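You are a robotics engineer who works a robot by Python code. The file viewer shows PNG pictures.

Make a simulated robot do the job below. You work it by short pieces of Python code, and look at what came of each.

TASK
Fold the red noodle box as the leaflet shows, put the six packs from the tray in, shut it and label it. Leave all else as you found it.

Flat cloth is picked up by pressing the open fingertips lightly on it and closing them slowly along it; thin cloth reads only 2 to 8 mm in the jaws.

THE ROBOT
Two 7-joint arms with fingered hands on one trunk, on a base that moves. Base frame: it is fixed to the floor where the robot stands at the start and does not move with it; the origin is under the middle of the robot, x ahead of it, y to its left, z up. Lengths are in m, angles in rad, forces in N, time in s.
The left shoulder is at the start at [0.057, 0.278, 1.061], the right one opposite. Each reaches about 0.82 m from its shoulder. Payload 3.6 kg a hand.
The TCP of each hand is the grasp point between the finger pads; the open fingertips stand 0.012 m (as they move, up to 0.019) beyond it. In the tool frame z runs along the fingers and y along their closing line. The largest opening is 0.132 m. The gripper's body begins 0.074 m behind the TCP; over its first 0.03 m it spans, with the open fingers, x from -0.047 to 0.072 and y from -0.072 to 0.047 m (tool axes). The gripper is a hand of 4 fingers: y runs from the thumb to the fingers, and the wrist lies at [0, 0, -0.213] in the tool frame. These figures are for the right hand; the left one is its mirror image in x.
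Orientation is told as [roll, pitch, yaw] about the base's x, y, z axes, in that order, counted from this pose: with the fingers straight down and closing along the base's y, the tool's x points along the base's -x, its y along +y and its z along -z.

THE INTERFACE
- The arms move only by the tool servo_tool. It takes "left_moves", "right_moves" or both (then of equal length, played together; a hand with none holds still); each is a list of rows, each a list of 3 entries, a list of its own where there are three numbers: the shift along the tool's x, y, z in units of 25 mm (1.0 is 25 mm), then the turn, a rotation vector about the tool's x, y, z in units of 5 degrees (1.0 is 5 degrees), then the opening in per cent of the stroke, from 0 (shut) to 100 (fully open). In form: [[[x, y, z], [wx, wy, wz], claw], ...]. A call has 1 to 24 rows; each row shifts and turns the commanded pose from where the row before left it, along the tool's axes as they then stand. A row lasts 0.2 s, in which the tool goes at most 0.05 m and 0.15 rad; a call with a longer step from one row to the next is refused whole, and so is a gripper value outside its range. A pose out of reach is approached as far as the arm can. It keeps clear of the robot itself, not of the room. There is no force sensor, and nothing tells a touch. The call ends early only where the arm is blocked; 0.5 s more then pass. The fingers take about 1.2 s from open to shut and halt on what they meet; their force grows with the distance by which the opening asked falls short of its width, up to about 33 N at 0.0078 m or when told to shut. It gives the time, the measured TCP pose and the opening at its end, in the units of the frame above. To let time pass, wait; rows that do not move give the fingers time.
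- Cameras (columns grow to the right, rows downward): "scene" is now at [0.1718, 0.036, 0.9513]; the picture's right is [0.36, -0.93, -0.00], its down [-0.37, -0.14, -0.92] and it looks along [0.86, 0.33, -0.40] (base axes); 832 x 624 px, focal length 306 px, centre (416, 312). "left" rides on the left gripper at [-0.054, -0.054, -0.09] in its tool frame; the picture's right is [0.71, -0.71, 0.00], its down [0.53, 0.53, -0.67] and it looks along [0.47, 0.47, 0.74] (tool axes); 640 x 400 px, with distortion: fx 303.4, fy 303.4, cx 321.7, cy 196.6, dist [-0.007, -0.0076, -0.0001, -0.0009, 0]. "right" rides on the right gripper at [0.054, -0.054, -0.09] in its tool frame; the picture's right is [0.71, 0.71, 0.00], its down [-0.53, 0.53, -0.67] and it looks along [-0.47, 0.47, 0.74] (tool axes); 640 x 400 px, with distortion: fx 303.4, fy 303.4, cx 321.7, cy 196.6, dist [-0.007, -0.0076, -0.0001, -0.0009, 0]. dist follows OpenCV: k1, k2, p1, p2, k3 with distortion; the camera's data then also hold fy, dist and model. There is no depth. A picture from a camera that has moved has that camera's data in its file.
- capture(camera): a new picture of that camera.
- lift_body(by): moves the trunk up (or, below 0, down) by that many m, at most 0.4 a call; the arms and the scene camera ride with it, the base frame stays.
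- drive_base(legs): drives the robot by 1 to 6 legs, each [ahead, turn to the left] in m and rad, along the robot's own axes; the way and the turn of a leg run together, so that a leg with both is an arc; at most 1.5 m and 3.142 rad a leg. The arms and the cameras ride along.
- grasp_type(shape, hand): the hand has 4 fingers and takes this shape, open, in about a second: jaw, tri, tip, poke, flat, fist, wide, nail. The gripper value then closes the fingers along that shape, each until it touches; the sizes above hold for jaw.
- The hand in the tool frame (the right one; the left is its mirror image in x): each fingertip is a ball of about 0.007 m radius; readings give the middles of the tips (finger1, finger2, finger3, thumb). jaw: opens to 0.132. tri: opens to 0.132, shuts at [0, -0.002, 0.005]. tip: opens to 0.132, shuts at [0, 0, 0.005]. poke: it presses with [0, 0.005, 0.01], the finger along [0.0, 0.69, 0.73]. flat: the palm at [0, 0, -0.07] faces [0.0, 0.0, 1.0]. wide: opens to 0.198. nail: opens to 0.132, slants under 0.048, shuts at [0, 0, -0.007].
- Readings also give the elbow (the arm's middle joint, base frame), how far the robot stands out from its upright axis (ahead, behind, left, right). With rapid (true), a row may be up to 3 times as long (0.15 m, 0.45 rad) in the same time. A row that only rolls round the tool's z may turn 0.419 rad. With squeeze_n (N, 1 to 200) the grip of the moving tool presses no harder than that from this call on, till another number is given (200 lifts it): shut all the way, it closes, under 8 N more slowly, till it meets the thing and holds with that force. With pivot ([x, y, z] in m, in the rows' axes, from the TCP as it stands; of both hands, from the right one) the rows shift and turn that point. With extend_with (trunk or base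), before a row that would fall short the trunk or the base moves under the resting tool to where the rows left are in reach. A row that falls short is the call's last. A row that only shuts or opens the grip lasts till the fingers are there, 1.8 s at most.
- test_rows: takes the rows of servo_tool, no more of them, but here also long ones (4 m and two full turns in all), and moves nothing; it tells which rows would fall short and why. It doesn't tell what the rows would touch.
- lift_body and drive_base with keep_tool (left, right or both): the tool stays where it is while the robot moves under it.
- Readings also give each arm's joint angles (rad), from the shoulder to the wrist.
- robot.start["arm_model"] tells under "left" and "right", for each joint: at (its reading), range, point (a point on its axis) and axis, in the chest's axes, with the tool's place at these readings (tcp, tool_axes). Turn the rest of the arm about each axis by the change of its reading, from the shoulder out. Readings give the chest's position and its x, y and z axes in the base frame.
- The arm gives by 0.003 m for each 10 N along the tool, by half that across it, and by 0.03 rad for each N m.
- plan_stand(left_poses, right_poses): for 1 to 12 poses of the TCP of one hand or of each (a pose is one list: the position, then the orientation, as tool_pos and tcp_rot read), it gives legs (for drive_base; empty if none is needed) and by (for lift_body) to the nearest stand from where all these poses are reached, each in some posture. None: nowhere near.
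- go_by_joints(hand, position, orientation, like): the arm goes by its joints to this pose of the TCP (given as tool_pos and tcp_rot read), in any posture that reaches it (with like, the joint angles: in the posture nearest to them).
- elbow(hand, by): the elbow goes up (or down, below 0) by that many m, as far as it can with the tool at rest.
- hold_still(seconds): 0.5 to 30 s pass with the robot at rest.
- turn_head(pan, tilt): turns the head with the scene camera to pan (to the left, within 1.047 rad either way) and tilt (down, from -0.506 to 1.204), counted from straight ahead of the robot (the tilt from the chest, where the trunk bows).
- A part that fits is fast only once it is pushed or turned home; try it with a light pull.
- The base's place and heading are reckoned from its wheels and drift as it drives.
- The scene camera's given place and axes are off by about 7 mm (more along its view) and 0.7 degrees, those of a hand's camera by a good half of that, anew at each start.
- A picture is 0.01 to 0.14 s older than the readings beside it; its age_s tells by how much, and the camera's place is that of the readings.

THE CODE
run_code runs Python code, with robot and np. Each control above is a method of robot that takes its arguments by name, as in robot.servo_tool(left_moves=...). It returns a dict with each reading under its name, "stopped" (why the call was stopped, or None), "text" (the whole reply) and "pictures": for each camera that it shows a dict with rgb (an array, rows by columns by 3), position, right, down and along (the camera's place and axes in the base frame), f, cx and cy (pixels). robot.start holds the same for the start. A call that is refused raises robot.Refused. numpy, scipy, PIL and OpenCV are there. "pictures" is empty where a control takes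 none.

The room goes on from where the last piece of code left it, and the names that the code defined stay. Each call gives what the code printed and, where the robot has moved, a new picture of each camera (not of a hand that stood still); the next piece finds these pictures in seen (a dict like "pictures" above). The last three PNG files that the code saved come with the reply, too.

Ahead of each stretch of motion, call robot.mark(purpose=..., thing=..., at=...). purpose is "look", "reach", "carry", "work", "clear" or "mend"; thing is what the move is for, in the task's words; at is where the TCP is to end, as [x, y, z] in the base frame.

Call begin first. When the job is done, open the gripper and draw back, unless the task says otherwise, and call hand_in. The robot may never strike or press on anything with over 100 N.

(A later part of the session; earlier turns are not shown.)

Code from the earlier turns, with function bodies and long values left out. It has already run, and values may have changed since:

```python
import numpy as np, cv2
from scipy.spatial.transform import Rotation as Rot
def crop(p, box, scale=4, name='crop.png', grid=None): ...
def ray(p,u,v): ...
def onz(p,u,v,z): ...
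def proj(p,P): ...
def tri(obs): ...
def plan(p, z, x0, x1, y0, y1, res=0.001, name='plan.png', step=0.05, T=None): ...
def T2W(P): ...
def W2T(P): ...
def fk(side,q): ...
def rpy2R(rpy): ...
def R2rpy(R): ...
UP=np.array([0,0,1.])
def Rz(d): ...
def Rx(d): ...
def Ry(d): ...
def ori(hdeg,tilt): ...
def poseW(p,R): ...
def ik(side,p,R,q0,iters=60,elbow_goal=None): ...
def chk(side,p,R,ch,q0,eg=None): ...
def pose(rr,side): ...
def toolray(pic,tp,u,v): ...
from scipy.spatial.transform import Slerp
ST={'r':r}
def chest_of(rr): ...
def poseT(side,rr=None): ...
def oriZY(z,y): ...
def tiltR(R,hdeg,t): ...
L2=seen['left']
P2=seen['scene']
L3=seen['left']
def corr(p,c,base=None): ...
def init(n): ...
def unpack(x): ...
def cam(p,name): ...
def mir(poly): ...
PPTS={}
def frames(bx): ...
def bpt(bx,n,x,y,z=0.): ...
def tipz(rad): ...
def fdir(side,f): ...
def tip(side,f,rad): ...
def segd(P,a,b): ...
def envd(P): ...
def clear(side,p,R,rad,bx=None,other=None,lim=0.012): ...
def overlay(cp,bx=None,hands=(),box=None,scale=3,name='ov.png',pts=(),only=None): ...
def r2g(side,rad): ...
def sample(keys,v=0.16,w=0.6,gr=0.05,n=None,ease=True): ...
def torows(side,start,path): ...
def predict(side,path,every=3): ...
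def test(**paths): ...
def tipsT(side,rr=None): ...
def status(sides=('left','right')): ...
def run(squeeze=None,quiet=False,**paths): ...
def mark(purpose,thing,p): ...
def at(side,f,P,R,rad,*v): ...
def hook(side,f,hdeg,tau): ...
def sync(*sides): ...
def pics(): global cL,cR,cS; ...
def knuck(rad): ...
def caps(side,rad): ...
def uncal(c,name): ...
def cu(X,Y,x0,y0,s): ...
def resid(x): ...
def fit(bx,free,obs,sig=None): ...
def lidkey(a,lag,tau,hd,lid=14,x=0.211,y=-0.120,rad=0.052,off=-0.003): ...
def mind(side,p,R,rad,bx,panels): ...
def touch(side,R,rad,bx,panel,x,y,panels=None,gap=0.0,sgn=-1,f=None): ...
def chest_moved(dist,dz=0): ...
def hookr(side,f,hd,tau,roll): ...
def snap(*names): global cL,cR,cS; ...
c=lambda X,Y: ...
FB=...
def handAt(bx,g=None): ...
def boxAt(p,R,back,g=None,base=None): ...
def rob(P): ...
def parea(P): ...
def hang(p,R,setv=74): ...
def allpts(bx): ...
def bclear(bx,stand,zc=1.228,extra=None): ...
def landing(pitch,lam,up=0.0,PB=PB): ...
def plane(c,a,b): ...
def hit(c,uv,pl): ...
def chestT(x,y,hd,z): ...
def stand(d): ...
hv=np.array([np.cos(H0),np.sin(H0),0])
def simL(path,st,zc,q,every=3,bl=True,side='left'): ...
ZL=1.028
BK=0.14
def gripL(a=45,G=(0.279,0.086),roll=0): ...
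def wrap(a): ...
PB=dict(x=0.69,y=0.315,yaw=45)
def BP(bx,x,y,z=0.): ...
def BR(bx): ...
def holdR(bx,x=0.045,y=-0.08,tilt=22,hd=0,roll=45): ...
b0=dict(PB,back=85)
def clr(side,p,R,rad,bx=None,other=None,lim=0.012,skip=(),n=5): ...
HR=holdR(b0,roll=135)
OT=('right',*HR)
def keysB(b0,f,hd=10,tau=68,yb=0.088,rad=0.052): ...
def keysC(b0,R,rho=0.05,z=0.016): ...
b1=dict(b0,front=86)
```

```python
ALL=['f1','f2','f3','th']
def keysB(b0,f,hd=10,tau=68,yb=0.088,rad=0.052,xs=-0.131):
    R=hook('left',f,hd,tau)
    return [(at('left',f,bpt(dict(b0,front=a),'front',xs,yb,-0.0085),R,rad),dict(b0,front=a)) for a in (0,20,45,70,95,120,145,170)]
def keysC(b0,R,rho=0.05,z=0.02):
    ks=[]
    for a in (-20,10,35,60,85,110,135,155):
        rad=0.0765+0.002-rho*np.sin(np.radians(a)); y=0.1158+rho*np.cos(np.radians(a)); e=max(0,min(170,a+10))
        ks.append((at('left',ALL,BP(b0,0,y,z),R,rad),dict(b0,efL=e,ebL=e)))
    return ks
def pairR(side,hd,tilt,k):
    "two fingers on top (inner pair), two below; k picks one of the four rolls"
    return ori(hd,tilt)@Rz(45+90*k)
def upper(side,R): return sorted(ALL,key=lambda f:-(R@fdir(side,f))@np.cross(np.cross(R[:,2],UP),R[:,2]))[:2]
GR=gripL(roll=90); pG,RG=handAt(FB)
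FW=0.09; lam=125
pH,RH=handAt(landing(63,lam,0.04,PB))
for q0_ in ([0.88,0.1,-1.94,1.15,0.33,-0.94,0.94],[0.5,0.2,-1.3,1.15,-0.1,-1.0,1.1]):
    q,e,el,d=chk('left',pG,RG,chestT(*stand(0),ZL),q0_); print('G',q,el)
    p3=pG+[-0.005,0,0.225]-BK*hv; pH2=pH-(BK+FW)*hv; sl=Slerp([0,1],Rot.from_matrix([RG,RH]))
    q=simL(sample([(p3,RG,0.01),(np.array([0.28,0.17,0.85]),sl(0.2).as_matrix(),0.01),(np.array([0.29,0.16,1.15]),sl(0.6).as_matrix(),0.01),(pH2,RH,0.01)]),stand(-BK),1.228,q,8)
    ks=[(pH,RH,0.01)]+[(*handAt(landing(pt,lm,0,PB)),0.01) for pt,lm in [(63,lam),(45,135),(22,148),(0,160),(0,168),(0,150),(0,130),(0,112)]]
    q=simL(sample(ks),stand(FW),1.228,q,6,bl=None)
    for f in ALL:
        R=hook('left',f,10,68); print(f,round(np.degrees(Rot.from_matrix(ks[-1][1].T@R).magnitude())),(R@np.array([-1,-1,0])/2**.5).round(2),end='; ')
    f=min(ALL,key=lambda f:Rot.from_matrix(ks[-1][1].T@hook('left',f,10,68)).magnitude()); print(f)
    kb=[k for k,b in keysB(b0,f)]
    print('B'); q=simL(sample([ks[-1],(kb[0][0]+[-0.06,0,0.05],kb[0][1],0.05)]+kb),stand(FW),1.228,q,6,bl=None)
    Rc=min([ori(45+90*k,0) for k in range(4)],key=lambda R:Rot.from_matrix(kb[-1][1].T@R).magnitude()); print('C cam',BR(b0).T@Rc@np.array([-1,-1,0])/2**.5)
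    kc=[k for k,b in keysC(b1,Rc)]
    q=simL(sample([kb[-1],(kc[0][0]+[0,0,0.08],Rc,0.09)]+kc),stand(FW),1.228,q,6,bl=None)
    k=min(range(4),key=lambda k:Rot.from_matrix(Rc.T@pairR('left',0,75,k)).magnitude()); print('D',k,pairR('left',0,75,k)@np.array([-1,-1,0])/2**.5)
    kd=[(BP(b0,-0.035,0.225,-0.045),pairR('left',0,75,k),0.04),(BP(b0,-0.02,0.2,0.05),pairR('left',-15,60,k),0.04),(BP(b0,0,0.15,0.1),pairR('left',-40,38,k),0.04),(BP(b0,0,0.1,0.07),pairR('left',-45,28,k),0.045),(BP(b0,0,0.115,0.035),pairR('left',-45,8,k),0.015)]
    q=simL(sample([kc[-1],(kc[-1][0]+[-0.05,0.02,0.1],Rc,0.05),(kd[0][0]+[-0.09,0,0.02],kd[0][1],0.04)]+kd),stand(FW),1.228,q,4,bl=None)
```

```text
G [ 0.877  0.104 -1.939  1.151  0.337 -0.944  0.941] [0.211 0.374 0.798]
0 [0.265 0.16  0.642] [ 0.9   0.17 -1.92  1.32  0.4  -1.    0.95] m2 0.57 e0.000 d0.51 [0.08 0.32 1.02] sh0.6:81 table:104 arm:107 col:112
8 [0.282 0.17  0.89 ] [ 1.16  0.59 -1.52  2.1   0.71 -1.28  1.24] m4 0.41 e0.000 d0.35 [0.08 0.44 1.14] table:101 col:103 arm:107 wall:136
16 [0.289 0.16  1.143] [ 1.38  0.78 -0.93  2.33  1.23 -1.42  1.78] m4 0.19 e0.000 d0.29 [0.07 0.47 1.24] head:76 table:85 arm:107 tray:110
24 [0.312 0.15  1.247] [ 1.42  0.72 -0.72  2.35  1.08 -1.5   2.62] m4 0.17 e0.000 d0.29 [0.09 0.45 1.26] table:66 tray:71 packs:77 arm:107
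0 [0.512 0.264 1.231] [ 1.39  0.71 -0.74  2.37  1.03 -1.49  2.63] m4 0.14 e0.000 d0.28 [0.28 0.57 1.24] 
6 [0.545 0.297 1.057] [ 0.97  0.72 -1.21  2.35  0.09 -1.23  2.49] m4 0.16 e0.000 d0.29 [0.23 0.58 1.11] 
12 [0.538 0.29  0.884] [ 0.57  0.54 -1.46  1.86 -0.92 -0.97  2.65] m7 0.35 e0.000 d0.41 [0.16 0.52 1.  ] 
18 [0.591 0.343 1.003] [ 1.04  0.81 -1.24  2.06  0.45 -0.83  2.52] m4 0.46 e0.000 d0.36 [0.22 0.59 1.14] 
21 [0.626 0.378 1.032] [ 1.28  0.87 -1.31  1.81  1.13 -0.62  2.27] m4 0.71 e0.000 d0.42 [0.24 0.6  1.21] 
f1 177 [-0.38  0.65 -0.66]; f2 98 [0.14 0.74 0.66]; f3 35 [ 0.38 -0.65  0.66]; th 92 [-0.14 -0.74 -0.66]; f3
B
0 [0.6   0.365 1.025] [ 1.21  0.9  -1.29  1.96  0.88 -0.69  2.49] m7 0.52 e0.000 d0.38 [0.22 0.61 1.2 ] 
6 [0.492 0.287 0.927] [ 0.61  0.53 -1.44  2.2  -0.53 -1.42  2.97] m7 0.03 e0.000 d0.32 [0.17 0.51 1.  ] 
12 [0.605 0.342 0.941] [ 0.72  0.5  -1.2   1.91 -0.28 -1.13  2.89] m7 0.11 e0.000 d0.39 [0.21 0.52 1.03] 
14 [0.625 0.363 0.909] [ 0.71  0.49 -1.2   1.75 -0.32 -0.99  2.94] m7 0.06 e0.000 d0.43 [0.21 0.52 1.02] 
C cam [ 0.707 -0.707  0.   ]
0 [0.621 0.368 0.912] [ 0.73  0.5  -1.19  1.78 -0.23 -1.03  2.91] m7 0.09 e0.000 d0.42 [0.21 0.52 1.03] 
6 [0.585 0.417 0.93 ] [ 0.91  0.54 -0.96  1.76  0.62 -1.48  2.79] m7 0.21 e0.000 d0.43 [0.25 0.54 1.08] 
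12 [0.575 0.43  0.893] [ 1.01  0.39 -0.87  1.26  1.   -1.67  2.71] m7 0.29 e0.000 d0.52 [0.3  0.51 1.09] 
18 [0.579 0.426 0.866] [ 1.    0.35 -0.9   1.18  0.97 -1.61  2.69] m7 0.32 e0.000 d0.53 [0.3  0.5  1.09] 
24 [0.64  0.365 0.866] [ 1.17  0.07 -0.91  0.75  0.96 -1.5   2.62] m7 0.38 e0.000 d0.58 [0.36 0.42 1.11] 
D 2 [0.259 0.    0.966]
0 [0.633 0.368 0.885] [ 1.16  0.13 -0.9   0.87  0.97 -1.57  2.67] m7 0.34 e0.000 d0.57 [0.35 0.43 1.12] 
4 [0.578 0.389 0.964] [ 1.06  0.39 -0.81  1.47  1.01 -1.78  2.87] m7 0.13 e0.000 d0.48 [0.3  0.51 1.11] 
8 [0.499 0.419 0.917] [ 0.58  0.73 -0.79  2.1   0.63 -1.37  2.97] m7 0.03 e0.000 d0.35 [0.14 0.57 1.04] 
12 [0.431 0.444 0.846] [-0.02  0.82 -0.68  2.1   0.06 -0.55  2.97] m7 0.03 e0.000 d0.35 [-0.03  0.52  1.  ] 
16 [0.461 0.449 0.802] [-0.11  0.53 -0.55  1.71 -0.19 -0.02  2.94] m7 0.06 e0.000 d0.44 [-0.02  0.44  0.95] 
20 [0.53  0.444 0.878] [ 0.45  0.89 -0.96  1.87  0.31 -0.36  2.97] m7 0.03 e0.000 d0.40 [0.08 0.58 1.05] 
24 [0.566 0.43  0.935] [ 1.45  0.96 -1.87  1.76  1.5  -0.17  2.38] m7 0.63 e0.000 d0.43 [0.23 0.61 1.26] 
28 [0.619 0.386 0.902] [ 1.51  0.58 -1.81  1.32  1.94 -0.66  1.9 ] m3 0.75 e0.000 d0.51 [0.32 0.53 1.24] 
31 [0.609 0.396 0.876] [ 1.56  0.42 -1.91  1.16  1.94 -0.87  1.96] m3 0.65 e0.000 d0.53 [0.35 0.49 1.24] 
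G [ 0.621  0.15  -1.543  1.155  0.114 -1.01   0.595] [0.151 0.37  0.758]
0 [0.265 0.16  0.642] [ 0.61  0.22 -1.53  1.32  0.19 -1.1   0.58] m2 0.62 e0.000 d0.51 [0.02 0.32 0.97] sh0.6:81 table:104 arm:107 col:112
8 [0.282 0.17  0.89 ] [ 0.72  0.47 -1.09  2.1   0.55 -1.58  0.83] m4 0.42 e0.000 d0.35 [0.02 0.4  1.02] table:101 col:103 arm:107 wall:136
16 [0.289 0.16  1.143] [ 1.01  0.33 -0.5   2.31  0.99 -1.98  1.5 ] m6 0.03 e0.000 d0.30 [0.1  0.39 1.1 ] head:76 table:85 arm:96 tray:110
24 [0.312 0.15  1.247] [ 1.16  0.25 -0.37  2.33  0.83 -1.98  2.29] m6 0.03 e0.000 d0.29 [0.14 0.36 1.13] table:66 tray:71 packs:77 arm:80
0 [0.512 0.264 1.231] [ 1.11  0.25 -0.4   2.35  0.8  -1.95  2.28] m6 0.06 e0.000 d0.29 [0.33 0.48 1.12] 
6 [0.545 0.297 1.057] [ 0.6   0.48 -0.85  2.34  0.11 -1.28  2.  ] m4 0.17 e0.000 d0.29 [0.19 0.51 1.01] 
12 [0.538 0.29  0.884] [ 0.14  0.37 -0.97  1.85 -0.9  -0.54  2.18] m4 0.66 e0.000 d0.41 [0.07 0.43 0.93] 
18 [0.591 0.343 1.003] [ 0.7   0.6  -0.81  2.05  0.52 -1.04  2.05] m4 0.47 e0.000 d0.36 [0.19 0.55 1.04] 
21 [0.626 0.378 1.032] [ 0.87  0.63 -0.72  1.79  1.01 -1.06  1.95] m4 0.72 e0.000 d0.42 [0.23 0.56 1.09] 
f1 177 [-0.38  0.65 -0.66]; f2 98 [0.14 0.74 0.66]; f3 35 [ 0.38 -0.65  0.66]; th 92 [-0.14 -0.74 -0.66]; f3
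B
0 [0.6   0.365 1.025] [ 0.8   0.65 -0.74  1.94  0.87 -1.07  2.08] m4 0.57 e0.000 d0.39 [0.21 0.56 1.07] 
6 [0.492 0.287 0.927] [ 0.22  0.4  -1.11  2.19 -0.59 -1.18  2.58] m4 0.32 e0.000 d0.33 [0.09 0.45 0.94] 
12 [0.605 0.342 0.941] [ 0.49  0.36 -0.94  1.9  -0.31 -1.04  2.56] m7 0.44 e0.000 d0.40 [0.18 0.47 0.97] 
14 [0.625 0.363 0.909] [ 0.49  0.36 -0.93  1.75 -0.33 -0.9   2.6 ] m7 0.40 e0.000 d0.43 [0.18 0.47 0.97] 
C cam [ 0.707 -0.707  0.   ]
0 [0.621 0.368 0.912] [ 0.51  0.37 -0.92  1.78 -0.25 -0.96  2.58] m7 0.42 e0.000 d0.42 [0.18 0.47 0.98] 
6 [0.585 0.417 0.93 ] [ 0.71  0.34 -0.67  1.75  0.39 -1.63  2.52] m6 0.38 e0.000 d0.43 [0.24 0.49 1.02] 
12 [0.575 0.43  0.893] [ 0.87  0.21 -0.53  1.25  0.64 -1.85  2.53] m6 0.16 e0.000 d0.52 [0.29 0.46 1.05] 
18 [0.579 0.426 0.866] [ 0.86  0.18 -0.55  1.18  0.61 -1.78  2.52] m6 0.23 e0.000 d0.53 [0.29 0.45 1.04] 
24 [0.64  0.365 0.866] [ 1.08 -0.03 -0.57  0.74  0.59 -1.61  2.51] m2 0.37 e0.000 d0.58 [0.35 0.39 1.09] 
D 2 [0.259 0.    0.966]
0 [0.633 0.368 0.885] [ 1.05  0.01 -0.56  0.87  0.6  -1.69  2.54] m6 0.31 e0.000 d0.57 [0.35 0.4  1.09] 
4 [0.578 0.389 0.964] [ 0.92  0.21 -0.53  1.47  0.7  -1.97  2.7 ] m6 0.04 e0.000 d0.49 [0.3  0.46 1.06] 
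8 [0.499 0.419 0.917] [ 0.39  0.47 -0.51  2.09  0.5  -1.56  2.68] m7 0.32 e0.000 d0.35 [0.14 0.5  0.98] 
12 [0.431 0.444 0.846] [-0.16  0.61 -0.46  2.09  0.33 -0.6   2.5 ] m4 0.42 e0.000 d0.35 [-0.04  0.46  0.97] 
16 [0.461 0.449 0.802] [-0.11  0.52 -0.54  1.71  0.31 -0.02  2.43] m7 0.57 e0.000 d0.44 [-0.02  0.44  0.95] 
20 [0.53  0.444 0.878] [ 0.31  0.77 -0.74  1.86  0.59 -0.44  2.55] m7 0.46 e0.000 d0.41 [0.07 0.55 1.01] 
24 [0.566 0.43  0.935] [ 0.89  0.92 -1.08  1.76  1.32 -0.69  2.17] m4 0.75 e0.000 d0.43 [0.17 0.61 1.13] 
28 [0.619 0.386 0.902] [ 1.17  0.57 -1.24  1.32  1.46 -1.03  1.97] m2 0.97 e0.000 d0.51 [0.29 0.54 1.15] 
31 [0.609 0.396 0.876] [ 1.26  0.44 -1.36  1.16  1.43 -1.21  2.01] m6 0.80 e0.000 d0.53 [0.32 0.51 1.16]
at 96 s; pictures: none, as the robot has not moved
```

```python
S1=(-0.008,-0.040,0.09); S2=(0.22,-0.003,0.58)
GR=gripL(roll=90); pG,RG=handAt(FB); lam=128
pH,RH=handAt(landing(65,lam,0.045,PB))
for q0_ in ([0.88,0.1,-1.5,1.15,0.1,-0.94,0.9],):
    q,e,el,d=chk('left',pG,RG,chestT(*S1,ZL),q0_); print('G',q,el,e,d); qG=q.copy()
    q=simL(sample([(pG,RG,0.01),(pG+[-0.012,0,0.02],RG,0.01),(pG+[-0.125,0.0,0.035],RG,0.01)]),S1,ZL,q,2)
    p3=pG+[-0.125,0.0,0.235]; sl=Slerp([0,1],Rot.from_matrix([RG,RH]))
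    q=simL(sample([(p3,RG,0.01),(np.array([0.275,0.22,0.9]),sl(0.2).as_matrix(),0.01),(np.array([0.31,0.22,1.17]),sl(0.6).as_matrix(),0.01),(np.array([0.40,0.24,1.27]),sl(0.9).as_matrix(),0.01),(pH,RH,0.01)]),S1,1.228,q,3)
    ks=[(pH,RH,0.01)]+[(*handAt(landing(pt,lm,0,PB)),0.01) for pt,lm in [(65,lam),(45,137),(22,148),(0,160),(0,168),(0,150),(0,130),(0,105)]]
    q=simL(sample(ks),S1,1.228,q,4,bl=None)
    f='f3'; kb=[k for k,b in keysB(b0,f,hd=15)]
    q=np.array([0.22,0.4,-1.11,2.19,-0.59,-1.18,2.58])
    print('B'); q=simL(sample([(kb[0][0]+[-0.06,0,0.05],kb[0][1],0.05)]+kb),S2,1.228,q,6,bl=None)
    Rc=min([ori(45+90*k,0) for k in range(4)],key=lambda R:Rot.from_matrix(kb[-1][1].T@R).magnitude()); print('C cam',BR(b0).T@Rc@np.array([-1,-1,0])/2**.5)
    kc=[k for k,b in keysC(b1,Rc)]
    q=simL(sample([kb[-1],(kc[0][0]+[0,0,0.08],Rc,0.09)]+kc),S2,1.228,q,6,bl=None)
    k=2; print('D')
    kd=[(BP(b0,-0.035,0.225,-0.045),pairR('left',0,75,k),0.04),(BP(b0,-0.02,0.2,0.05),pairR('left',-10,60,k),0.04),(BP(b0,0,0.15,0.1),pairR('left',-35,38,k),0.04),(BP(b0,0,0.1,0.07),pairR('left',-45,28,k),0.045),(BP(b0,0,0.115,0.035),pairR('left',-45,8,k),0.015)]
    q=simL(sample([kc[-1],(kc[-1][0]+[-0.05,0.02,0.1],Rc,0.05),(kd[0][0]+[-0.09,0,0.02],kd[0][1],0.04)]+kd),S2,1.228,q,4,bl=None)
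print('hold',chk('right',*HR[:2],chestT(*S2,1.228),[1.36,.41,-1.66,1.02,-1.8,.83,1.57]))
# right hand: to the waiting pose, given in the robot's frame
def inR(st,P): return np.array([st[0],st[1],0])+Rot.from_euler('z',st[2]).apply(P)
def rotS(a,b): return Rot.from_euler('z',b[2]-a[2]).as_matrix()
pW=inR(stand(0),[0.40,-0.14,1.13]); RW=rotS(S2,stand(0))@HR[1]
q=simL(sample([(*poseT('right'),0.014),(poseT('right')[0]+[-0.01,-0.05,0.08],poseT('right')[1],0.014),(pW,RW,0.014)]),stand(0),1.228,np.array(ST['r']['right_joint angles']),3,bl=None,side='right')
q=simL(sample([(inR(S2,[0.40,-0.14,1.13]),HR[1],0.014),(HR[0]+[-0.03,-0.03,0.14],HR[1],0.014),HR]),S2,1.228,q,3,bl=None,side='right')
```

```text
G [ 0.703  0.498 -1.541  1.21   0.297 -0.904  0.854] [0.193 0.362 0.798] 1.4863061411194841e-05 0.526822612250211
0 [0.384 0.228 0.416] [ 0.71  0.54 -1.54  1.31  0.29 -0.96  0.87] m2 0.95 e0.000 d0.51 [0.19 0.38 0.8 ] sh0.3:-6 floor:5 sh0.6:46 sh0.0:79
2 [0.344 0.228 0.431] [ 0.66  0.62 -1.55  1.51  0.22 -1.07  0.94] m6 0.94 e0.000 d0.48 [0.18 0.4  0.81] sh0.3:18 floor:20 sh0.6:31 fend:83
4 [0.285 0.228 0.436] [ 0.57  0.68 -1.59  1.68  0.09 -1.16  1.03] m4 0.83 e0.000 d0.44 [0.15 0.42 0.8 ] floor:25 sh0.6:41 fend:69 sh0.3:75
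5 [0.266 0.228 0.436] [ 0.54  0.7  -1.6   1.72  0.05 -1.19  1.05] m4 0.80 e0.000 d0.44 [0.14 0.42 0.8 ] floor:25 sh0.6:52 fend:66 sh0.3:92
0 [0.266 0.228 0.652] [ 0.53  0.71 -1.61  1.74  0.11 -1.18  1.05] m4 0.77 e0.000 d0.43 [0.13 0.42 1.01] sh0.6:83 table:95 arm:107 wall:117
3 [0.268 0.224 0.742] [ 0.57  0.87 -1.51  2.09  0.2  -1.33  1.11] m4 0.42 e0.000 d0.35 [0.13 0.46 1.05] table:53 wall:105 arm:107 sh0.6:132
6 [0.272 0.221 0.836] [ 0.63  1.   -1.38  2.38  0.35 -1.45  1.2 ] m4 0.14 e0.000 d0.28 [0.13 0.49 1.09] table:78 wall:95 arm:107 col:127
8 [0.275 0.22  0.898] [ 0.67  1.08 -1.24  2.48  0.51 -1.52  1.26] m4 0.03 e0.022 d0.24 [0.13 0.5  1.12] wall:90 table:103 arm:107 col:123
9 [0.277 0.22  0.929] [ 0.63  1.11 -1.08  2.48  0.6  -1.55  1.29] m4 0.03 e0.055 d0.22 [0.12 0.51 1.12] wall:87 arm:107 table:114 col:122
10 [0.279 0.22  0.962] [ 0.53  1.1  -0.84  2.48  0.7  -1.63  1.28] m4 0.03 e0.079 d0.21 [0.11 0.51 1.11] wall:84 arm:107 col:123 table:123
11 [0.282 0.22  0.996] [ 0.43  1.   -0.57  2.48  0.8  -1.76  1.25] m4 0.03 e0.091 d0.20 [0.1  0.5  1.08] wall:83 head:102 arm:107 col:127
12 [0.285 0.22  1.029] [ 0.41  0.87 -0.35  2.48  0.9  -1.92  1.25] m4 0.03 e0.094 d0.19 [0.1  0.48 1.05] head:82 wall:83 arm:104 table:130
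13 [0.289 0.22  1.062] [ 0.48  0.84 -0.24  2.48  1.02 -1.98  1.35] m4 0.03 e0.092 d0.19 [0.13 0.47 1.06] head:72 wall:81 arm:101 table:125
14 [0.294 0.22  1.093] [ 0.58  0.87 -0.17  2.48  1.15 -1.98  1.49] m4 0.03 e0.087 d0.19 [0.14 0.48 1.08] head:78 wall:80 arm:96 table:113
15 [0.299 0.22  1.123] [ 0.67  0.9  -0.12  2.48  1.26 -1.98  1.61] m4 0.03 e0.077 d0.20 [0.16 0.48 1.11] wall:82 arm:91 head:92 table:93
16 [0.305 0.22  1.15 ] [ 0.75  0.92 -0.08  2.48  1.34 -1.98  1.72] m4 0.03 e0.065 d0.20 [0.17 0.48 1.13] table:70 wall:86 arm:87 tray:95
17 [0.311 0.22  1.174] [ 0.82  0.93 -0.05  2.48  1.38 -1.98  1.81] m4 0.03 e0.052 d0.21 [0.19 0.48 1.14] table:54 tray:73 arm:84 wall:93
18 [0.322 0.222 1.199] [ 0.88  0.93 -0.02  2.48  1.39 -1.98  1.9 ] m4 0.03 e0.035 d0.22 [0.19 0.48 1.16] table:48 tray:62 packs:77 arm:82
19 [0.337 0.226 1.225] [ 0.93  0.93 -0.    2.48  1.38 -1.98  1.96] m4 0.03 e0.013 d0.24 [0.2  0.47 1.17] table:35 tray:50 packs:65 arm:80
21 [0.376 0.235 1.263] [ 0.99  0.91 -0.    2.39  1.27 -1.94  2.05] m6 0.06 e0.000 d0.28 [0.21 0.47 1.18] table:38 packs:40 tray:54 arm:83
24 [0.453 0.247 1.264] [ 0.96  0.85 -0.08  2.2   1.02 -1.79  2.06] m6 0.22 e0.000 d0.32 [0.22 0.45 1.16] packs:49 tray:51 table:53 arm:100
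26 [0.501 0.252 1.249] [ 0.93  0.8  -0.13  2.08  0.89 -1.67  2.03] m6 0.33 e0.000 d0.35 [0.22 0.44 1.14] packs:45 tray:45 table:46 arm:107
0 [0.501 0.252 1.232] [ 0.89  0.79 -0.14  2.1   0.87 -1.65  2.03] m6 0.36 e0.000 d0.35 [0.22 0.45 1.13] 
4 [0.532 0.284 1.123] [ 0.57  0.78 -0.23  2.08  0.58 -1.26  1.85] m4 0.43 e0.000 d0.35 [0.15 0.45 1.06] 
8 [0.546 0.297 0.999] [ 0.32  0.66 -0.34  1.92  0.17 -0.8   1.76] m4 0.60 e0.000 d0.39 [0.09 0.43 1.  ] 
12 [0.538 0.29  0.884] [ 0.12  0.32 -0.25  1.58 -0.45 -0.25  1.73] m2 0.72 e0.000 d0.46 [0.04 0.34 0.94] 
16 [0.567 0.319 0.97 ] [ 0.41  0.77 -0.43  1.75  0.4  -0.73  1.84] m4 0.76 e0.000 d0.43 [0.11 0.45 1.03] 
20 [0.62  0.372 1.028] [ 0.78  0.9  -0.46  1.31  1.25 -0.92  1.56] m6 1.08 e0.000 d0.51 [0.19 0.47 1.12] 
22 [0.643 0.395 1.04 ] [ 0.95  0.84 -0.45  0.96  1.44 -1.07  1.37] m4 0.93 e0.000 d0.56 [0.22 0.45 1.15] 
B
0 [0.509 0.288 0.908] [ 0.22  0.52 -1.03  2.16 -0.54 -1.06  2.65] m7 0.35 e0.000 d0.34 [0.08 0.4  0.96] 
6 [0.605 0.344 0.941] [ 0.48  0.48 -0.91  1.93 -0.26 -0.99  2.59] m7 0.41 e0.000 d0.39 [0.16 0.43 0.99] 
8 [0.625 0.364 0.909] [ 0.49  0.46 -0.9   1.77 -0.29 -0.85  2.63] m7 0.37 e0.000 d0.43 [0.17 0.43 0.98] 
C cam [ 0.707 -0.707  0.   ]
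0 [0.621 0.369 0.912] [ 0.52  0.48 -0.9   1.8  -0.2  -0.92  2.61] m7 0.39 e0.000 d0.42 [0.17 0.43 0.99] 
6 [0.585 0.417 0.93 ] [ 0.76  0.51 -0.72  1.74  0.56 -1.53  2.52] m6 0.48 e0.000 d0.43 [0.23 0.46 1.05] 
12 [0.575 0.43  0.887] [ 0.92  0.37 -0.66  1.2   0.83 -1.73  2.46] m6 0.27 e0.000 d0.53 [0.29 0.44 1.07] 
18 [0.58  0.425 0.866] [ 0.92  0.33 -0.68  1.14  0.81 -1.68  2.45] m6 0.33 e0.000 d0.54 [0.29 0.43 1.07] 
24 [0.64  0.365 0.866] [ 1.09  0.11 -0.71  0.79  0.78 -1.58  2.45] m6 0.43 e0.000 d0.58 [0.35 0.37 1.1 ] 
D
0 [0.633 0.368 0.885] [ 1.07  0.15 -0.7   0.9   0.79 -1.65  2.48] m6 0.36 e0.000 d0.57 [0.34 0.38 1.1 ] 
4 [0.578 0.39  0.964] [ 0.95  0.37 -0.6   1.47  0.85 -1.88  2.63] m6 0.13 e0.000 d0.48 [0.29 0.44 1.08] 
8 [0.498 0.419 0.916] [ 0.4   0.64 -0.47  2.03  0.69 -1.41  2.58] m7 0.42 e0.000 d0.37 [0.11 0.46 1.  ] 
12 [0.43  0.444 0.845] [-0.11  0.75 -0.4   1.97  0.73 -0.48  2.23] m4 0.54 e0.000 d0.38 [-0.04  0.41  0.99] 
16 [0.467 0.449 0.801] [ 0.09  0.79 -0.77  1.6   0.91  0.17  2.12] m7 0.88 e0.000 d0.46 [0.01 0.44 1.  ] 
20 [0.531 0.443 0.883] [ 0.28  0.79 -0.61  1.79  0.95 -0.46  2.18] m4 0.73 e0.000 d0.42 [0.06 0.47 1.01] 
24 [0.569 0.429 0.937] [ 0.72  0.85 -0.78  1.66  1.36 -0.89  1.94] m4 0.85 e0.000 d0.45 [0.15 0.52 1.09] 
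28 [0.619 0.386 0.903] [ 1.04  0.57 -0.99  1.26  1.39 -1.2   1.74] m6 0.81 e0.000 d0.52 [0.27 0.48 1.12] 
31 [0.609 0.396 0.876] [ 1.13  0.47 -1.13  1.13  1.29 -1.34  1.81] m6 0.67 e0.000 d0.54 [0.3  0.46 1.13] 
hold (array([ 1.371,  0.231, -1.631,  0.775, -1.754,  0.865,  1.531]), np.float64(2.483288355741749e-05), array([ 0.642, -0.023,  1.167]), np.float64(0.5776384570893413))
0 [0.599 0.277 0.906] [ 1.68  0.46 -2.19  1.35 -0.01  0.13  2.69] m7 0.31 e0.000 d0.50 [ 0.56 -0.06  1.27] 
3 [0.589 0.232 0.977] [ 1.88  0.65 -2.25  1.65 -0.02  0.11  2.69] m7 0.31 e0.000 d0.45 [ 0.57 -0.1   1.35] 
6 [0.579 0.2   1.017] [ 2.05  0.7  -2.34  1.76 -0.15  0.22  2.57] m3 0.23 e0.000 d0.43 [ 0.55 -0.12  1.4 ] 
9 [0.57  0.17  1.052] [ 2.21  0.73 -2.4   1.84 -0.3   0.32  2.43] m3 0.17 e0.000 d0.41 [ 0.53 -0.13  1.44] 
12 [0.56  0.144 1.081] [ 2.34  0.76 -2.44  1.92 -0.45  0.41  2.29] m3 0.13 e0.000 d0.39 [ 0.5  -0.14  1.47] 
15 [0.551 0.123 1.105] [ 2.47  0.77 -2.47  2.   -0.6   0.45  2.14] m3 0.10 e0.000 d0.37 [ 0.47 -0.15  1.5 ] 
18 [0.541 0.108 1.121] [ 2.58  0.75 -2.49  2.09 -0.75  0.46  2.01] m3 0.08 e0.000 d0.35 [ 0.45 -0.15  1.52] 
21 [0.532 0.1   1.129] [ 2.68  0.7  -2.52  2.18 -0.92  0.41  1.91] m3 0.05 e0.000 d0.33 [ 0.42 -0.14  1.54] 
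23 [0.528 0.099 1.13 ] [ 2.72  0.66 -2.54  2.21 -1.02  0.37  1.88] m3 0.03 e0.000 d0.32 [ 0.4  -0.14  1.54] 
0 [0.641 0.113 1.125] [ 2.67  0.64 -2.52  2.15 -1.02  0.39  1.87] m3 0.05 e0.000 d0.34 [ 0.53 -0.13  1.53] 
3 [0.692 0.187 1.086] [ 2.4   0.52 -2.43  1.81 -0.98  0.46  1.77] m3 0.14 e0.000 d0.42 [ 0.58 -0.08  1.48] 
6 [0.732 0.241 1.031] [ 2.16  0.4  -2.37  1.47 -0.97  0.52  1.67] m3 0.19 e0.000 d0.48 [ 0.61 -0.03  1.41] 
9 [0.759 0.272 0.963] [ 1.94  0.28 -2.35  1.19 -0.97  0.54  1.59] m3 0.21 e0.000 d0.53 [ 0.62 -0.    1.33] 
12 [0.775 0.288 0.876] [ 1.67  0.15 -2.33  0.84 -0.97  0.56  1.47] m3 0.23 e0.000 d0.57 [0.62 0.01 1.24] 
13 [0.777 0.289 0.859] [ 1.61  0.12 -2.33  0.77 -0.97  0.57  1.44] m3 0.24 e0.000 d0.58 [0.62 0.01 1.22]
at 96 s; pictures: none, as the robot has not moved
```

```python
out=[]
for k,v in list(globals().items()):
    if isinstance(v,dict) and 'rgb' in v and 'along' in v: out.append((k,v['rgb'].shape[1],np.round(v['position'],2).tolist(),np.round(v['along'],2).tolist()))
    elif isinstance(v,dict) and isinstance(v.get('pictures'),dict):
        for n,p in v['pictures'].items(): out.append((k+'.'+n,p['rgb'].shape[1],np.round(p['position'],2).tolist(),np.round(p['along'],2).tolist()))
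for o in out: print(o)
print([onz(cL,u,v,0).round(2) for u,v in [(105,395),(135,395),(120,360),(135,300)]])
crop(cL,(400,240,640,400),5,'a.png',20)
```

```text
('s.scene', 832, [0.17, 0.04, 0.95], [0.86, 0.33, -0.4])
('s.right', 640, [0.23, -0.1, 1.15], [0.47, 0.47, -0.74])
('s.left', 640, [0.47, 0.19, 1.06], [-0.47, 0.47, -0.74])
('P0', 832, [0.17, 0.04, 0.95], [0.86, 0.33, -0.4])
('P1', 832, [0.17, -0.0, 1.24], [0.85, -0.0, -0.52])
('R1', 640, [0.23, -0.11, 1.45], [0.47, 0.47, -0.75])
('L0', 640, [0.47, 0.19, 1.06], [-0.47, 0.47, -0.74])
('R0', 640, [0.23, -0.1, 1.15], [0.47, 0.47, -0.74])
('L1', 640, [0.47, 0.19, 1.36], [-0.47, 0.47, -0.74])
('R2', 640, [0.23, -0.11, 1.45], [0.47, 0.47, -0.75])
('pic', 640, [0.23, -0.11, 1.45], [0.47, 0.47, -0.75])
('L2', 640, [0.56, 0.1, 1.21], [-0.13, -0.75, -0.64])
('P2', 832, [0.17, -0.0, 1.24], [0.85, -0.0, -0.52])
('R3', 640, [0.23, -0.11, 1.45], [0.47, 0.47, -0.75])
('P3', 832, [0.36, 0.06, 1.11], [0.78, 0.15, -0.6])
('L3', 640, [0.7, 0.28, 1.09], [0.11, -0.76, -0.64])
('R4', 640, [0.44, -0.01, 1.33], [0.31, 0.59, -0.75])
('cP3', 832, [0.33, 0.14, 1.11], [0.74, 0.32, -0.6])
('cL3', 640, [0.62, 0.43, 1.09], [0.27, -0.71, -0.65])
('cR4', 640, [0.44, 0.08, 1.33], [0.18, 0.65, -0.74])
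('cS', 832, [0.22, 0.1, 1.07], [0.3, 0.28, -0.91])
('cL', 640, [0.36, 0.49, 0.94], [0.45, -0.72, -0.53])
('cR', 640, [0.53, 0.22, 0.96], [0.63, 0.53, -0.56])
('S.scene', 832, [0.24, 0.05, 1.07], [0.35, 0.21, -0.91])
('cS135', 832, [0.26, 0.09, 1.11], [0.73, 0.32, -0.6])
('cR135', 640, [0.56, 0.17, 1.0], [0.45, 0.73, -0.52])
('p0', 640, [0.47, 0.19, 1.06], [-0.47, 0.47, -0.74])
[array([-0.06, -0.5 ,  0.  ]), array([-0.04, -0.63, -0.  ]), array([ 0.05, -0.45, -0.  ]), array([ 0.23, -0.31,  0.  ])]
at 96 s; pictures: a.png
```

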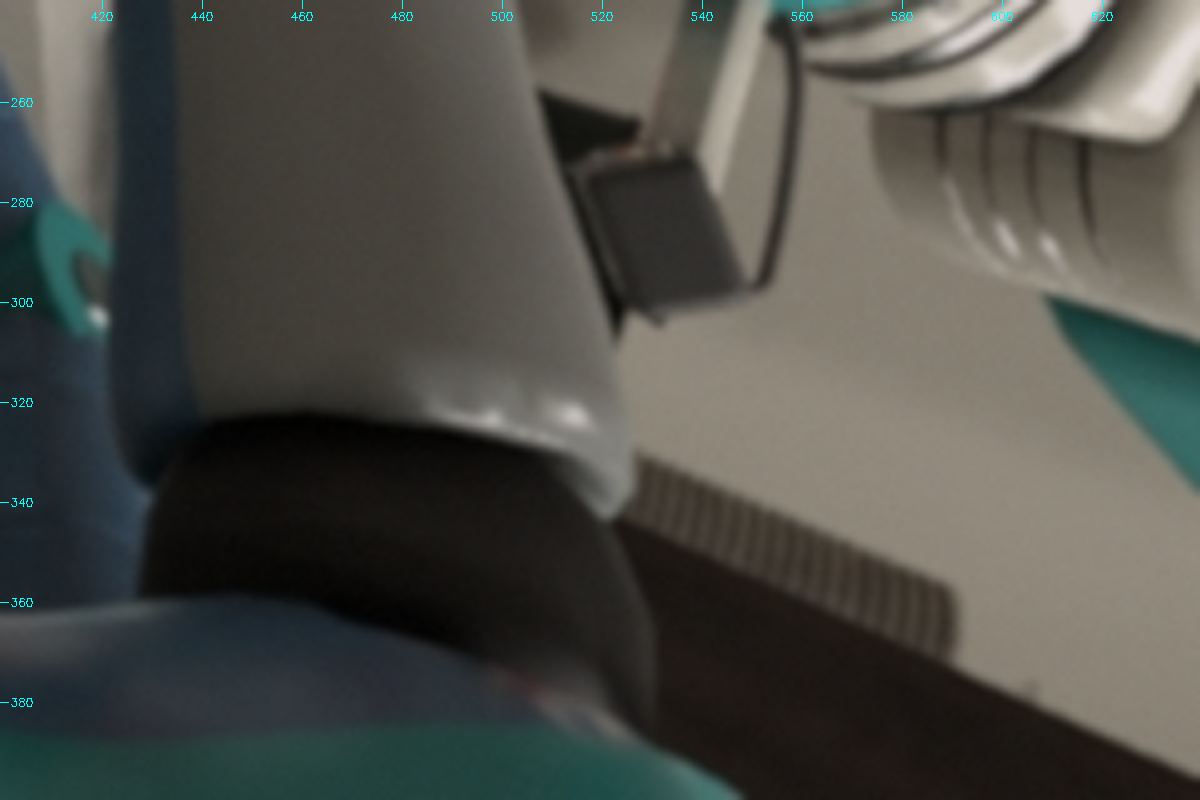

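```python
crop(P2,(0,0,832,624),2,'a.png',50); crop(L2,(0,0,640,400),2,'b.png',50); crop(L3,(0,0,640,400),2,'c.png',50)
```

```text
at 96 s; pictures: a.png, b.png, c.png
```

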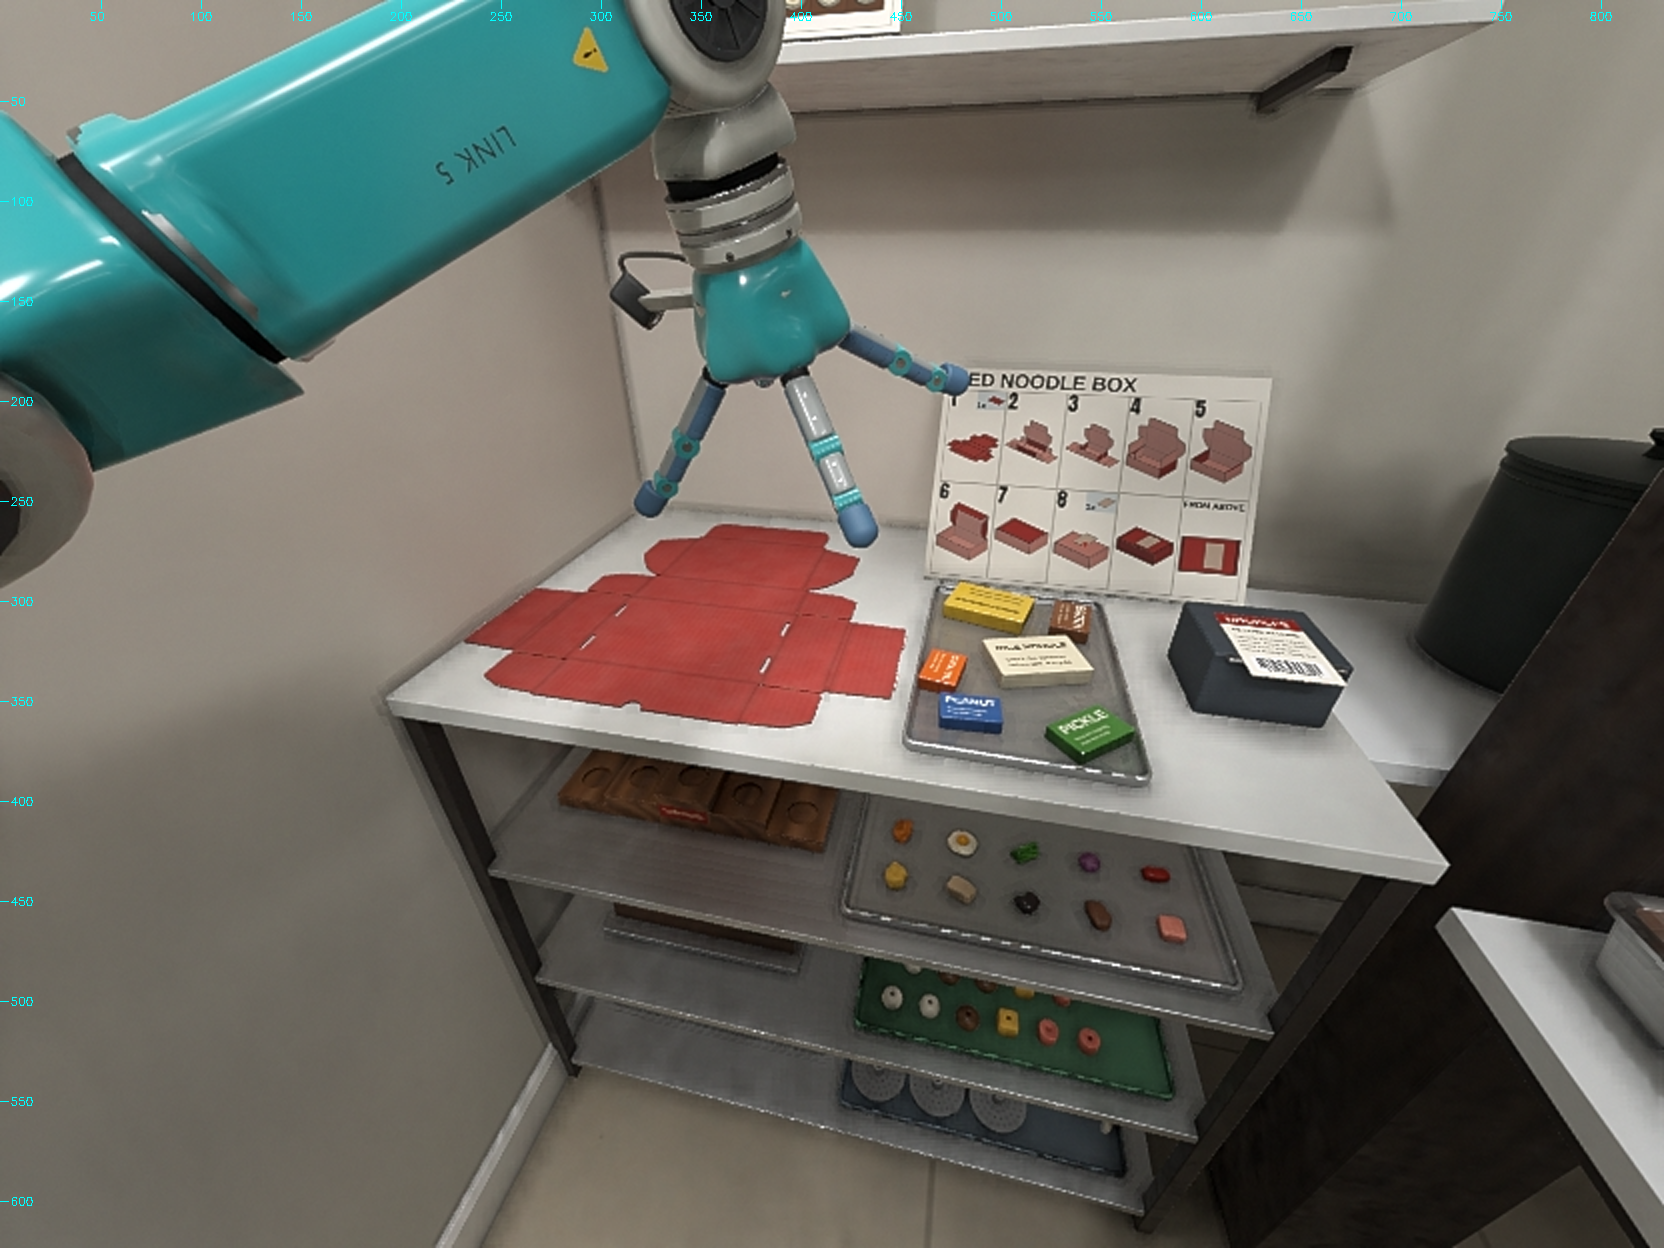

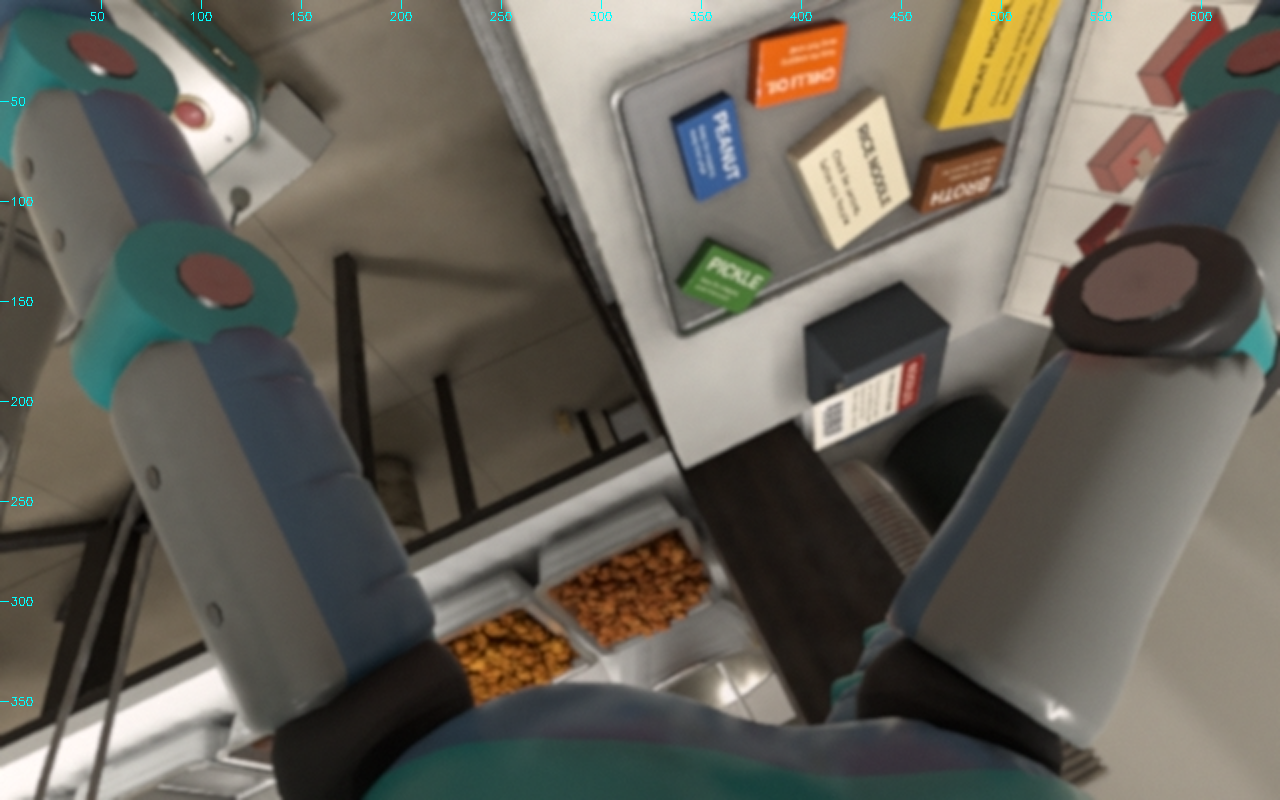

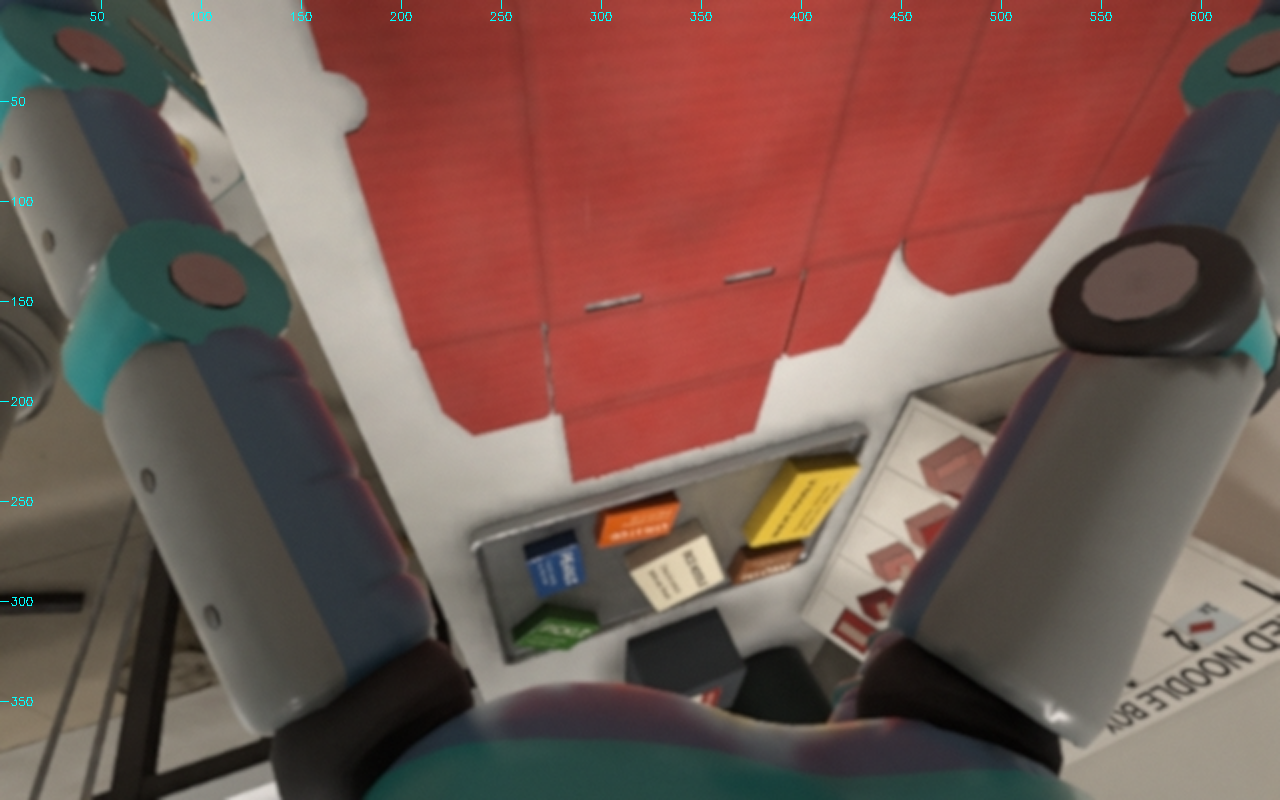

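```python
S1=(-0.07,-0.061,0.12); ZL=1.018
pr,Rr=poseT('right')
pW=inR(stand(0),[0.40,-0.19,1.14]); RW=Rr
pathR=sample([(pr,Rr,0.014),(pr+[-0.015,-0.06,0.085],Rr,0.014),(pW,RW,0.014)],v=0.2)
qr=simL(pathR,stand(0),1.228,np.array(ST['r']['right_joint angles']),4,bl=None,side='right')
c_,C_=chestT(*S1,1.228); pp,RR,pts,_=fk('right',qr); pWs=C_@pp+c_; wWs=pWs-0.213*(C_@RR)[:,2]; print('parked',pWs,wWs,C_@pts[3]+c_)
def blx(i,p,R,g): return bclear(hang(p,R),S1,1.228,{'rhand':(pWs,wWs,0.09)})
q,e,el,d=chk('left',pG,RG,chestT(*S1,ZL),[0.88,0.3,-1.6,1.15,0.2,-0.94,0.9]); print('G',q,el,e,d); qG=q.copy()
q=simL(sample([(pG,RG,0.01),(pG+[-0.012,0,0.02],RG,0.01),(pG+[-0.125,-0.02,0.035],RG,0.01)]),S1,ZL,q,2)
p3=pG+[-0.125,-0.02,0.245]; sl=Slerp([0,1],Rot.from_matrix([RG,RH]))
def liftkeys(p3,RG,pH,RH):
    sl=Slerp([0,1],Rot.from_matrix([RG,RH]))
    return [(p3,RG,0.007),(np.array([0.285,0.16,0.9]),sl(0.12).as_matrix(),0.007),(np.array([0.32,0.14,1.15]),sl(0.42).as_matrix(),0.007),(np.array([0.39,0.18,1.285]),sl(0.8).as_matrix(),0.007),(pH,RH,0.007)]
path=sample(liftkeys(p3,RG,pH,RH))
q=simL(path,S1,1.228,q,2,bl=blx)
ks=[(pH,RH,0.01)]+[(*handAt(landing(pt,lm,0,PB)),0.01) for pt,lm in [(65,lam),(45,137),(22,148),(0,160),(0,168),(0,150),(0,130),(0,112)]]
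q=simL(sample(ks),S1,1.228,q,4,bl=None)
```

```text
0 [0.598 0.276 0.907] [ 1.68  0.47 -2.2   1.36 -0.01  0.13  2.69] m7 0.31 e0.000 d0.50 [ 0.56 -0.06  1.27] 
4 [0.576 0.183 1.025] [ 2.02  0.82 -2.31  1.89 -0.    0.07  2.71] m3 0.26 e0.000 d0.40 [ 0.56 -0.15  1.4 ] 
8 [0.555 0.071 1.128] [ 2.45  1.22 -2.54  2.21 -0.33  0.26  2.97] m3 0.03 e0.013 d0.32 [ 0.5  -0.29  1.47] 
9 [0.553 0.055 1.14 ] [ 2.52  1.28 -2.54  2.24 -0.37  0.31  2.97] m3 0.03 e0.044 d0.32 [ 0.48 -0.31  1.47] 
parked [ 0.347 -0.18   1.162] [ 0.304 -0.318  1.318] [ 0.147 -0.508  1.47 ]
G [ 0.849  0.418 -1.604  0.962  0.524 -0.75   0.701] [0.159 0.319 0.807] 7.059746620101723e-05 0.5590266919928503
0 [0.384 0.228 0.416] [ 0.86  0.48 -1.6   1.09  0.5  -0.81  0.74] m2 0.88 e0.000 d0.54 [0.16 0.34 0.82] sh0.3:-6 floor:5 sh0.6:46 sh0.0:79
2 [0.344 0.225 0.431] [ 0.83  0.58 -1.61  1.34  0.4  -0.94  0.86] m3 0.96 e0.000 d0.51 [0.15 0.37 0.82] sh0.3:18 floor:20 sh0.6:31 arm:107
4 [0.285 0.213 0.436] [ 0.76  0.64 -1.63  1.55  0.27 -1.07  0.98] m3 0.93 e0.000 d0.47 [0.12 0.38 0.81] floor:25 sh0.6:41 sh0.3:75 fend:93
5 [0.266 0.208 0.436] [ 0.73  0.65 -1.64  1.6   0.23 -1.11  1.01] m6 0.90 e0.000 d0.46 [0.11 0.39 0.81] floor:25 sh0.6:52 fend:82 sh0.3:92
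0 [0.266 0.204 0.662] [ 0.71  0.64 -1.65  1.6   0.29 -1.1   0.99] m6 0.91 e0.000 d0.46 [0.11 0.38 1.03] sh0.6:85 table:86 wall:141 sh0.3:178
2 [0.27  0.191 0.721] [ 0.77  0.71 -1.6   1.82  0.36 -1.22  1.02] m4 0.70 e0.000 d0.42 [0.12 0.4  1.06] table:44 sh0.6:111 wall:149 col:183
4 [0.274 0.178 0.784] [ 0.84  0.77 -1.53  2.    0.45 -1.34  1.06] m4 0.51 e0.000 d0.37 [0.13 0.41 1.08] table:37 sh0.6:136 wall:155 col:172
6 [0.28  0.167 0.847] [ 0.91  0.82 -1.44  2.15  0.57 -1.45  1.1 ] m4 0.37 e0.000 d0.34 [0.14 0.42 1.11] table:58 wall:159 sh0.6:159 col:165
8 [0.286 0.159 0.91 ] [ 0.99  0.86 -1.33  2.26  0.72 -1.53  1.16] m4 0.26 e0.000 d0.31 [0.15 0.43 1.14] table:80 wall:160 col:163 head:166
10 [0.293 0.152 0.976] [ 1.05  0.91 -1.17  2.34  0.88 -1.58  1.27] m4 0.18 e0.000 d0.29 [0.15 0.43 1.16] table:108 head:140 wall:157 col:164
12 [0.301 0.146 1.043] [ 1.13  0.94 -1.01  2.37  1.06 -1.62  1.38] m4 0.15 e0.000 d0.28 [0.16 0.44 1.19] table:118 head:126 wall:159 tray:173
14 [0.31  0.141 1.106] [ 1.22  0.97 -0.86  2.35  1.21 -1.65  1.48] m4 0.17 e0.000 d0.29 [0.16 0.44 1.22] table:114 head:129 tray:144 wall:163
16 [0.322 0.14  1.16 ] [ 1.28  0.98 -0.75  2.3   1.31 -1.66  1.58] m4 0.22 e0.000 d0.30 [0.16 0.44 1.24] table:91 rhand:109 tray:115 packs:140
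18 [0.339 0.147 1.215] [ 1.32  1.01 -0.64  2.23  1.36 -1.65  1.72] m4 0.28 e0.000 d0.32 [0.16 0.44 1.26] rhand:58 table:58 tray:72 packs:90
20 [0.361 0.161 1.263] [ 1.35  1.04 -0.56  2.14  1.36 -1.63  1.84] m4 0.37 e0.000 d0.34 [0.15 0.45 1.27] table:42 tray:56 packs:71 rhand:74
22 [0.388 0.179 1.285] [ 1.32  1.05 -0.52  2.08  1.3  -1.57  1.96] m6 0.44 e0.000 d0.36 [0.15 0.45 1.27] packs:48 table:50 tray:55 rhand:136
24 [0.43  0.206 1.279] [ 1.24  1.05 -0.5   1.99  1.19 -1.47  2.02] m4 0.52 e0.000 d0.38 [0.14 0.46 1.25] packs:31 tray:39 table:54 wall:178
26 [0.485 0.242 1.258] [ 1.15  1.02 -0.5   1.84  1.08 -1.32  2.04] m4 0.67 e0.000 d0.41 [0.14 0.46 1.22] packs:42 tray:45 table:50 leaflet:143
27 [0.501 0.252 1.249] [ 1.13  1.   -0.51  1.79  1.05 -1.28  2.04] m4 0.72 e0.000 d0.42 [0.14 0.45 1.22] packs:45 tray:45 table:46 leaflet:121
0 [0.501 0.252 1.232] [ 1.09  1.   -0.51  1.81  1.03 -1.25  2.05] m4 0.70 e0.000 d0.42 [0.14 0.46 1.21] 
4 [0.532 0.284 1.123] [ 0.85  0.97 -0.6   1.78  0.71 -0.94  1.98] m4 0.74 e0.000 d0.42 [0.11 0.46 1.14] 
8 [0.546 0.297 0.999] [ 0.61  0.79 -0.63  1.62  0.2  -0.63  2.01] m4 0.90 e0.000 d0.46 [0.08 0.43 1.06] 
12 [0.538 0.29  0.884] [ 0.36  0.35 -0.32  1.27 -0.62 -0.18  2.02] m2 0.75 e0.000 d0.52 [0.04 0.33 0.96] 
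16 [0.567 0.318 0.969] [ 0.77  0.87 -0.85  1.42  0.46 -0.48  2.08] m7 0.92 e0.000 d0.49 [0.11 0.44 1.1 ] 
20 [0.618 0.37  1.027] [ 1.17  0.84 -1.03  0.79  1.82 -0.7   1.2 ] m4 0.75 e0.000 d0.58 [0.18 0.41 1.19] 
21 [0.626 0.378 1.032] [ 1.23  0.75 -0.98  0.56  1.9  -0.81  1.06] m4 0.52 e0.000 d0.59 [0.2  0.39 1.19]
at 96 s; pictures: none, as the robot has not moved
```

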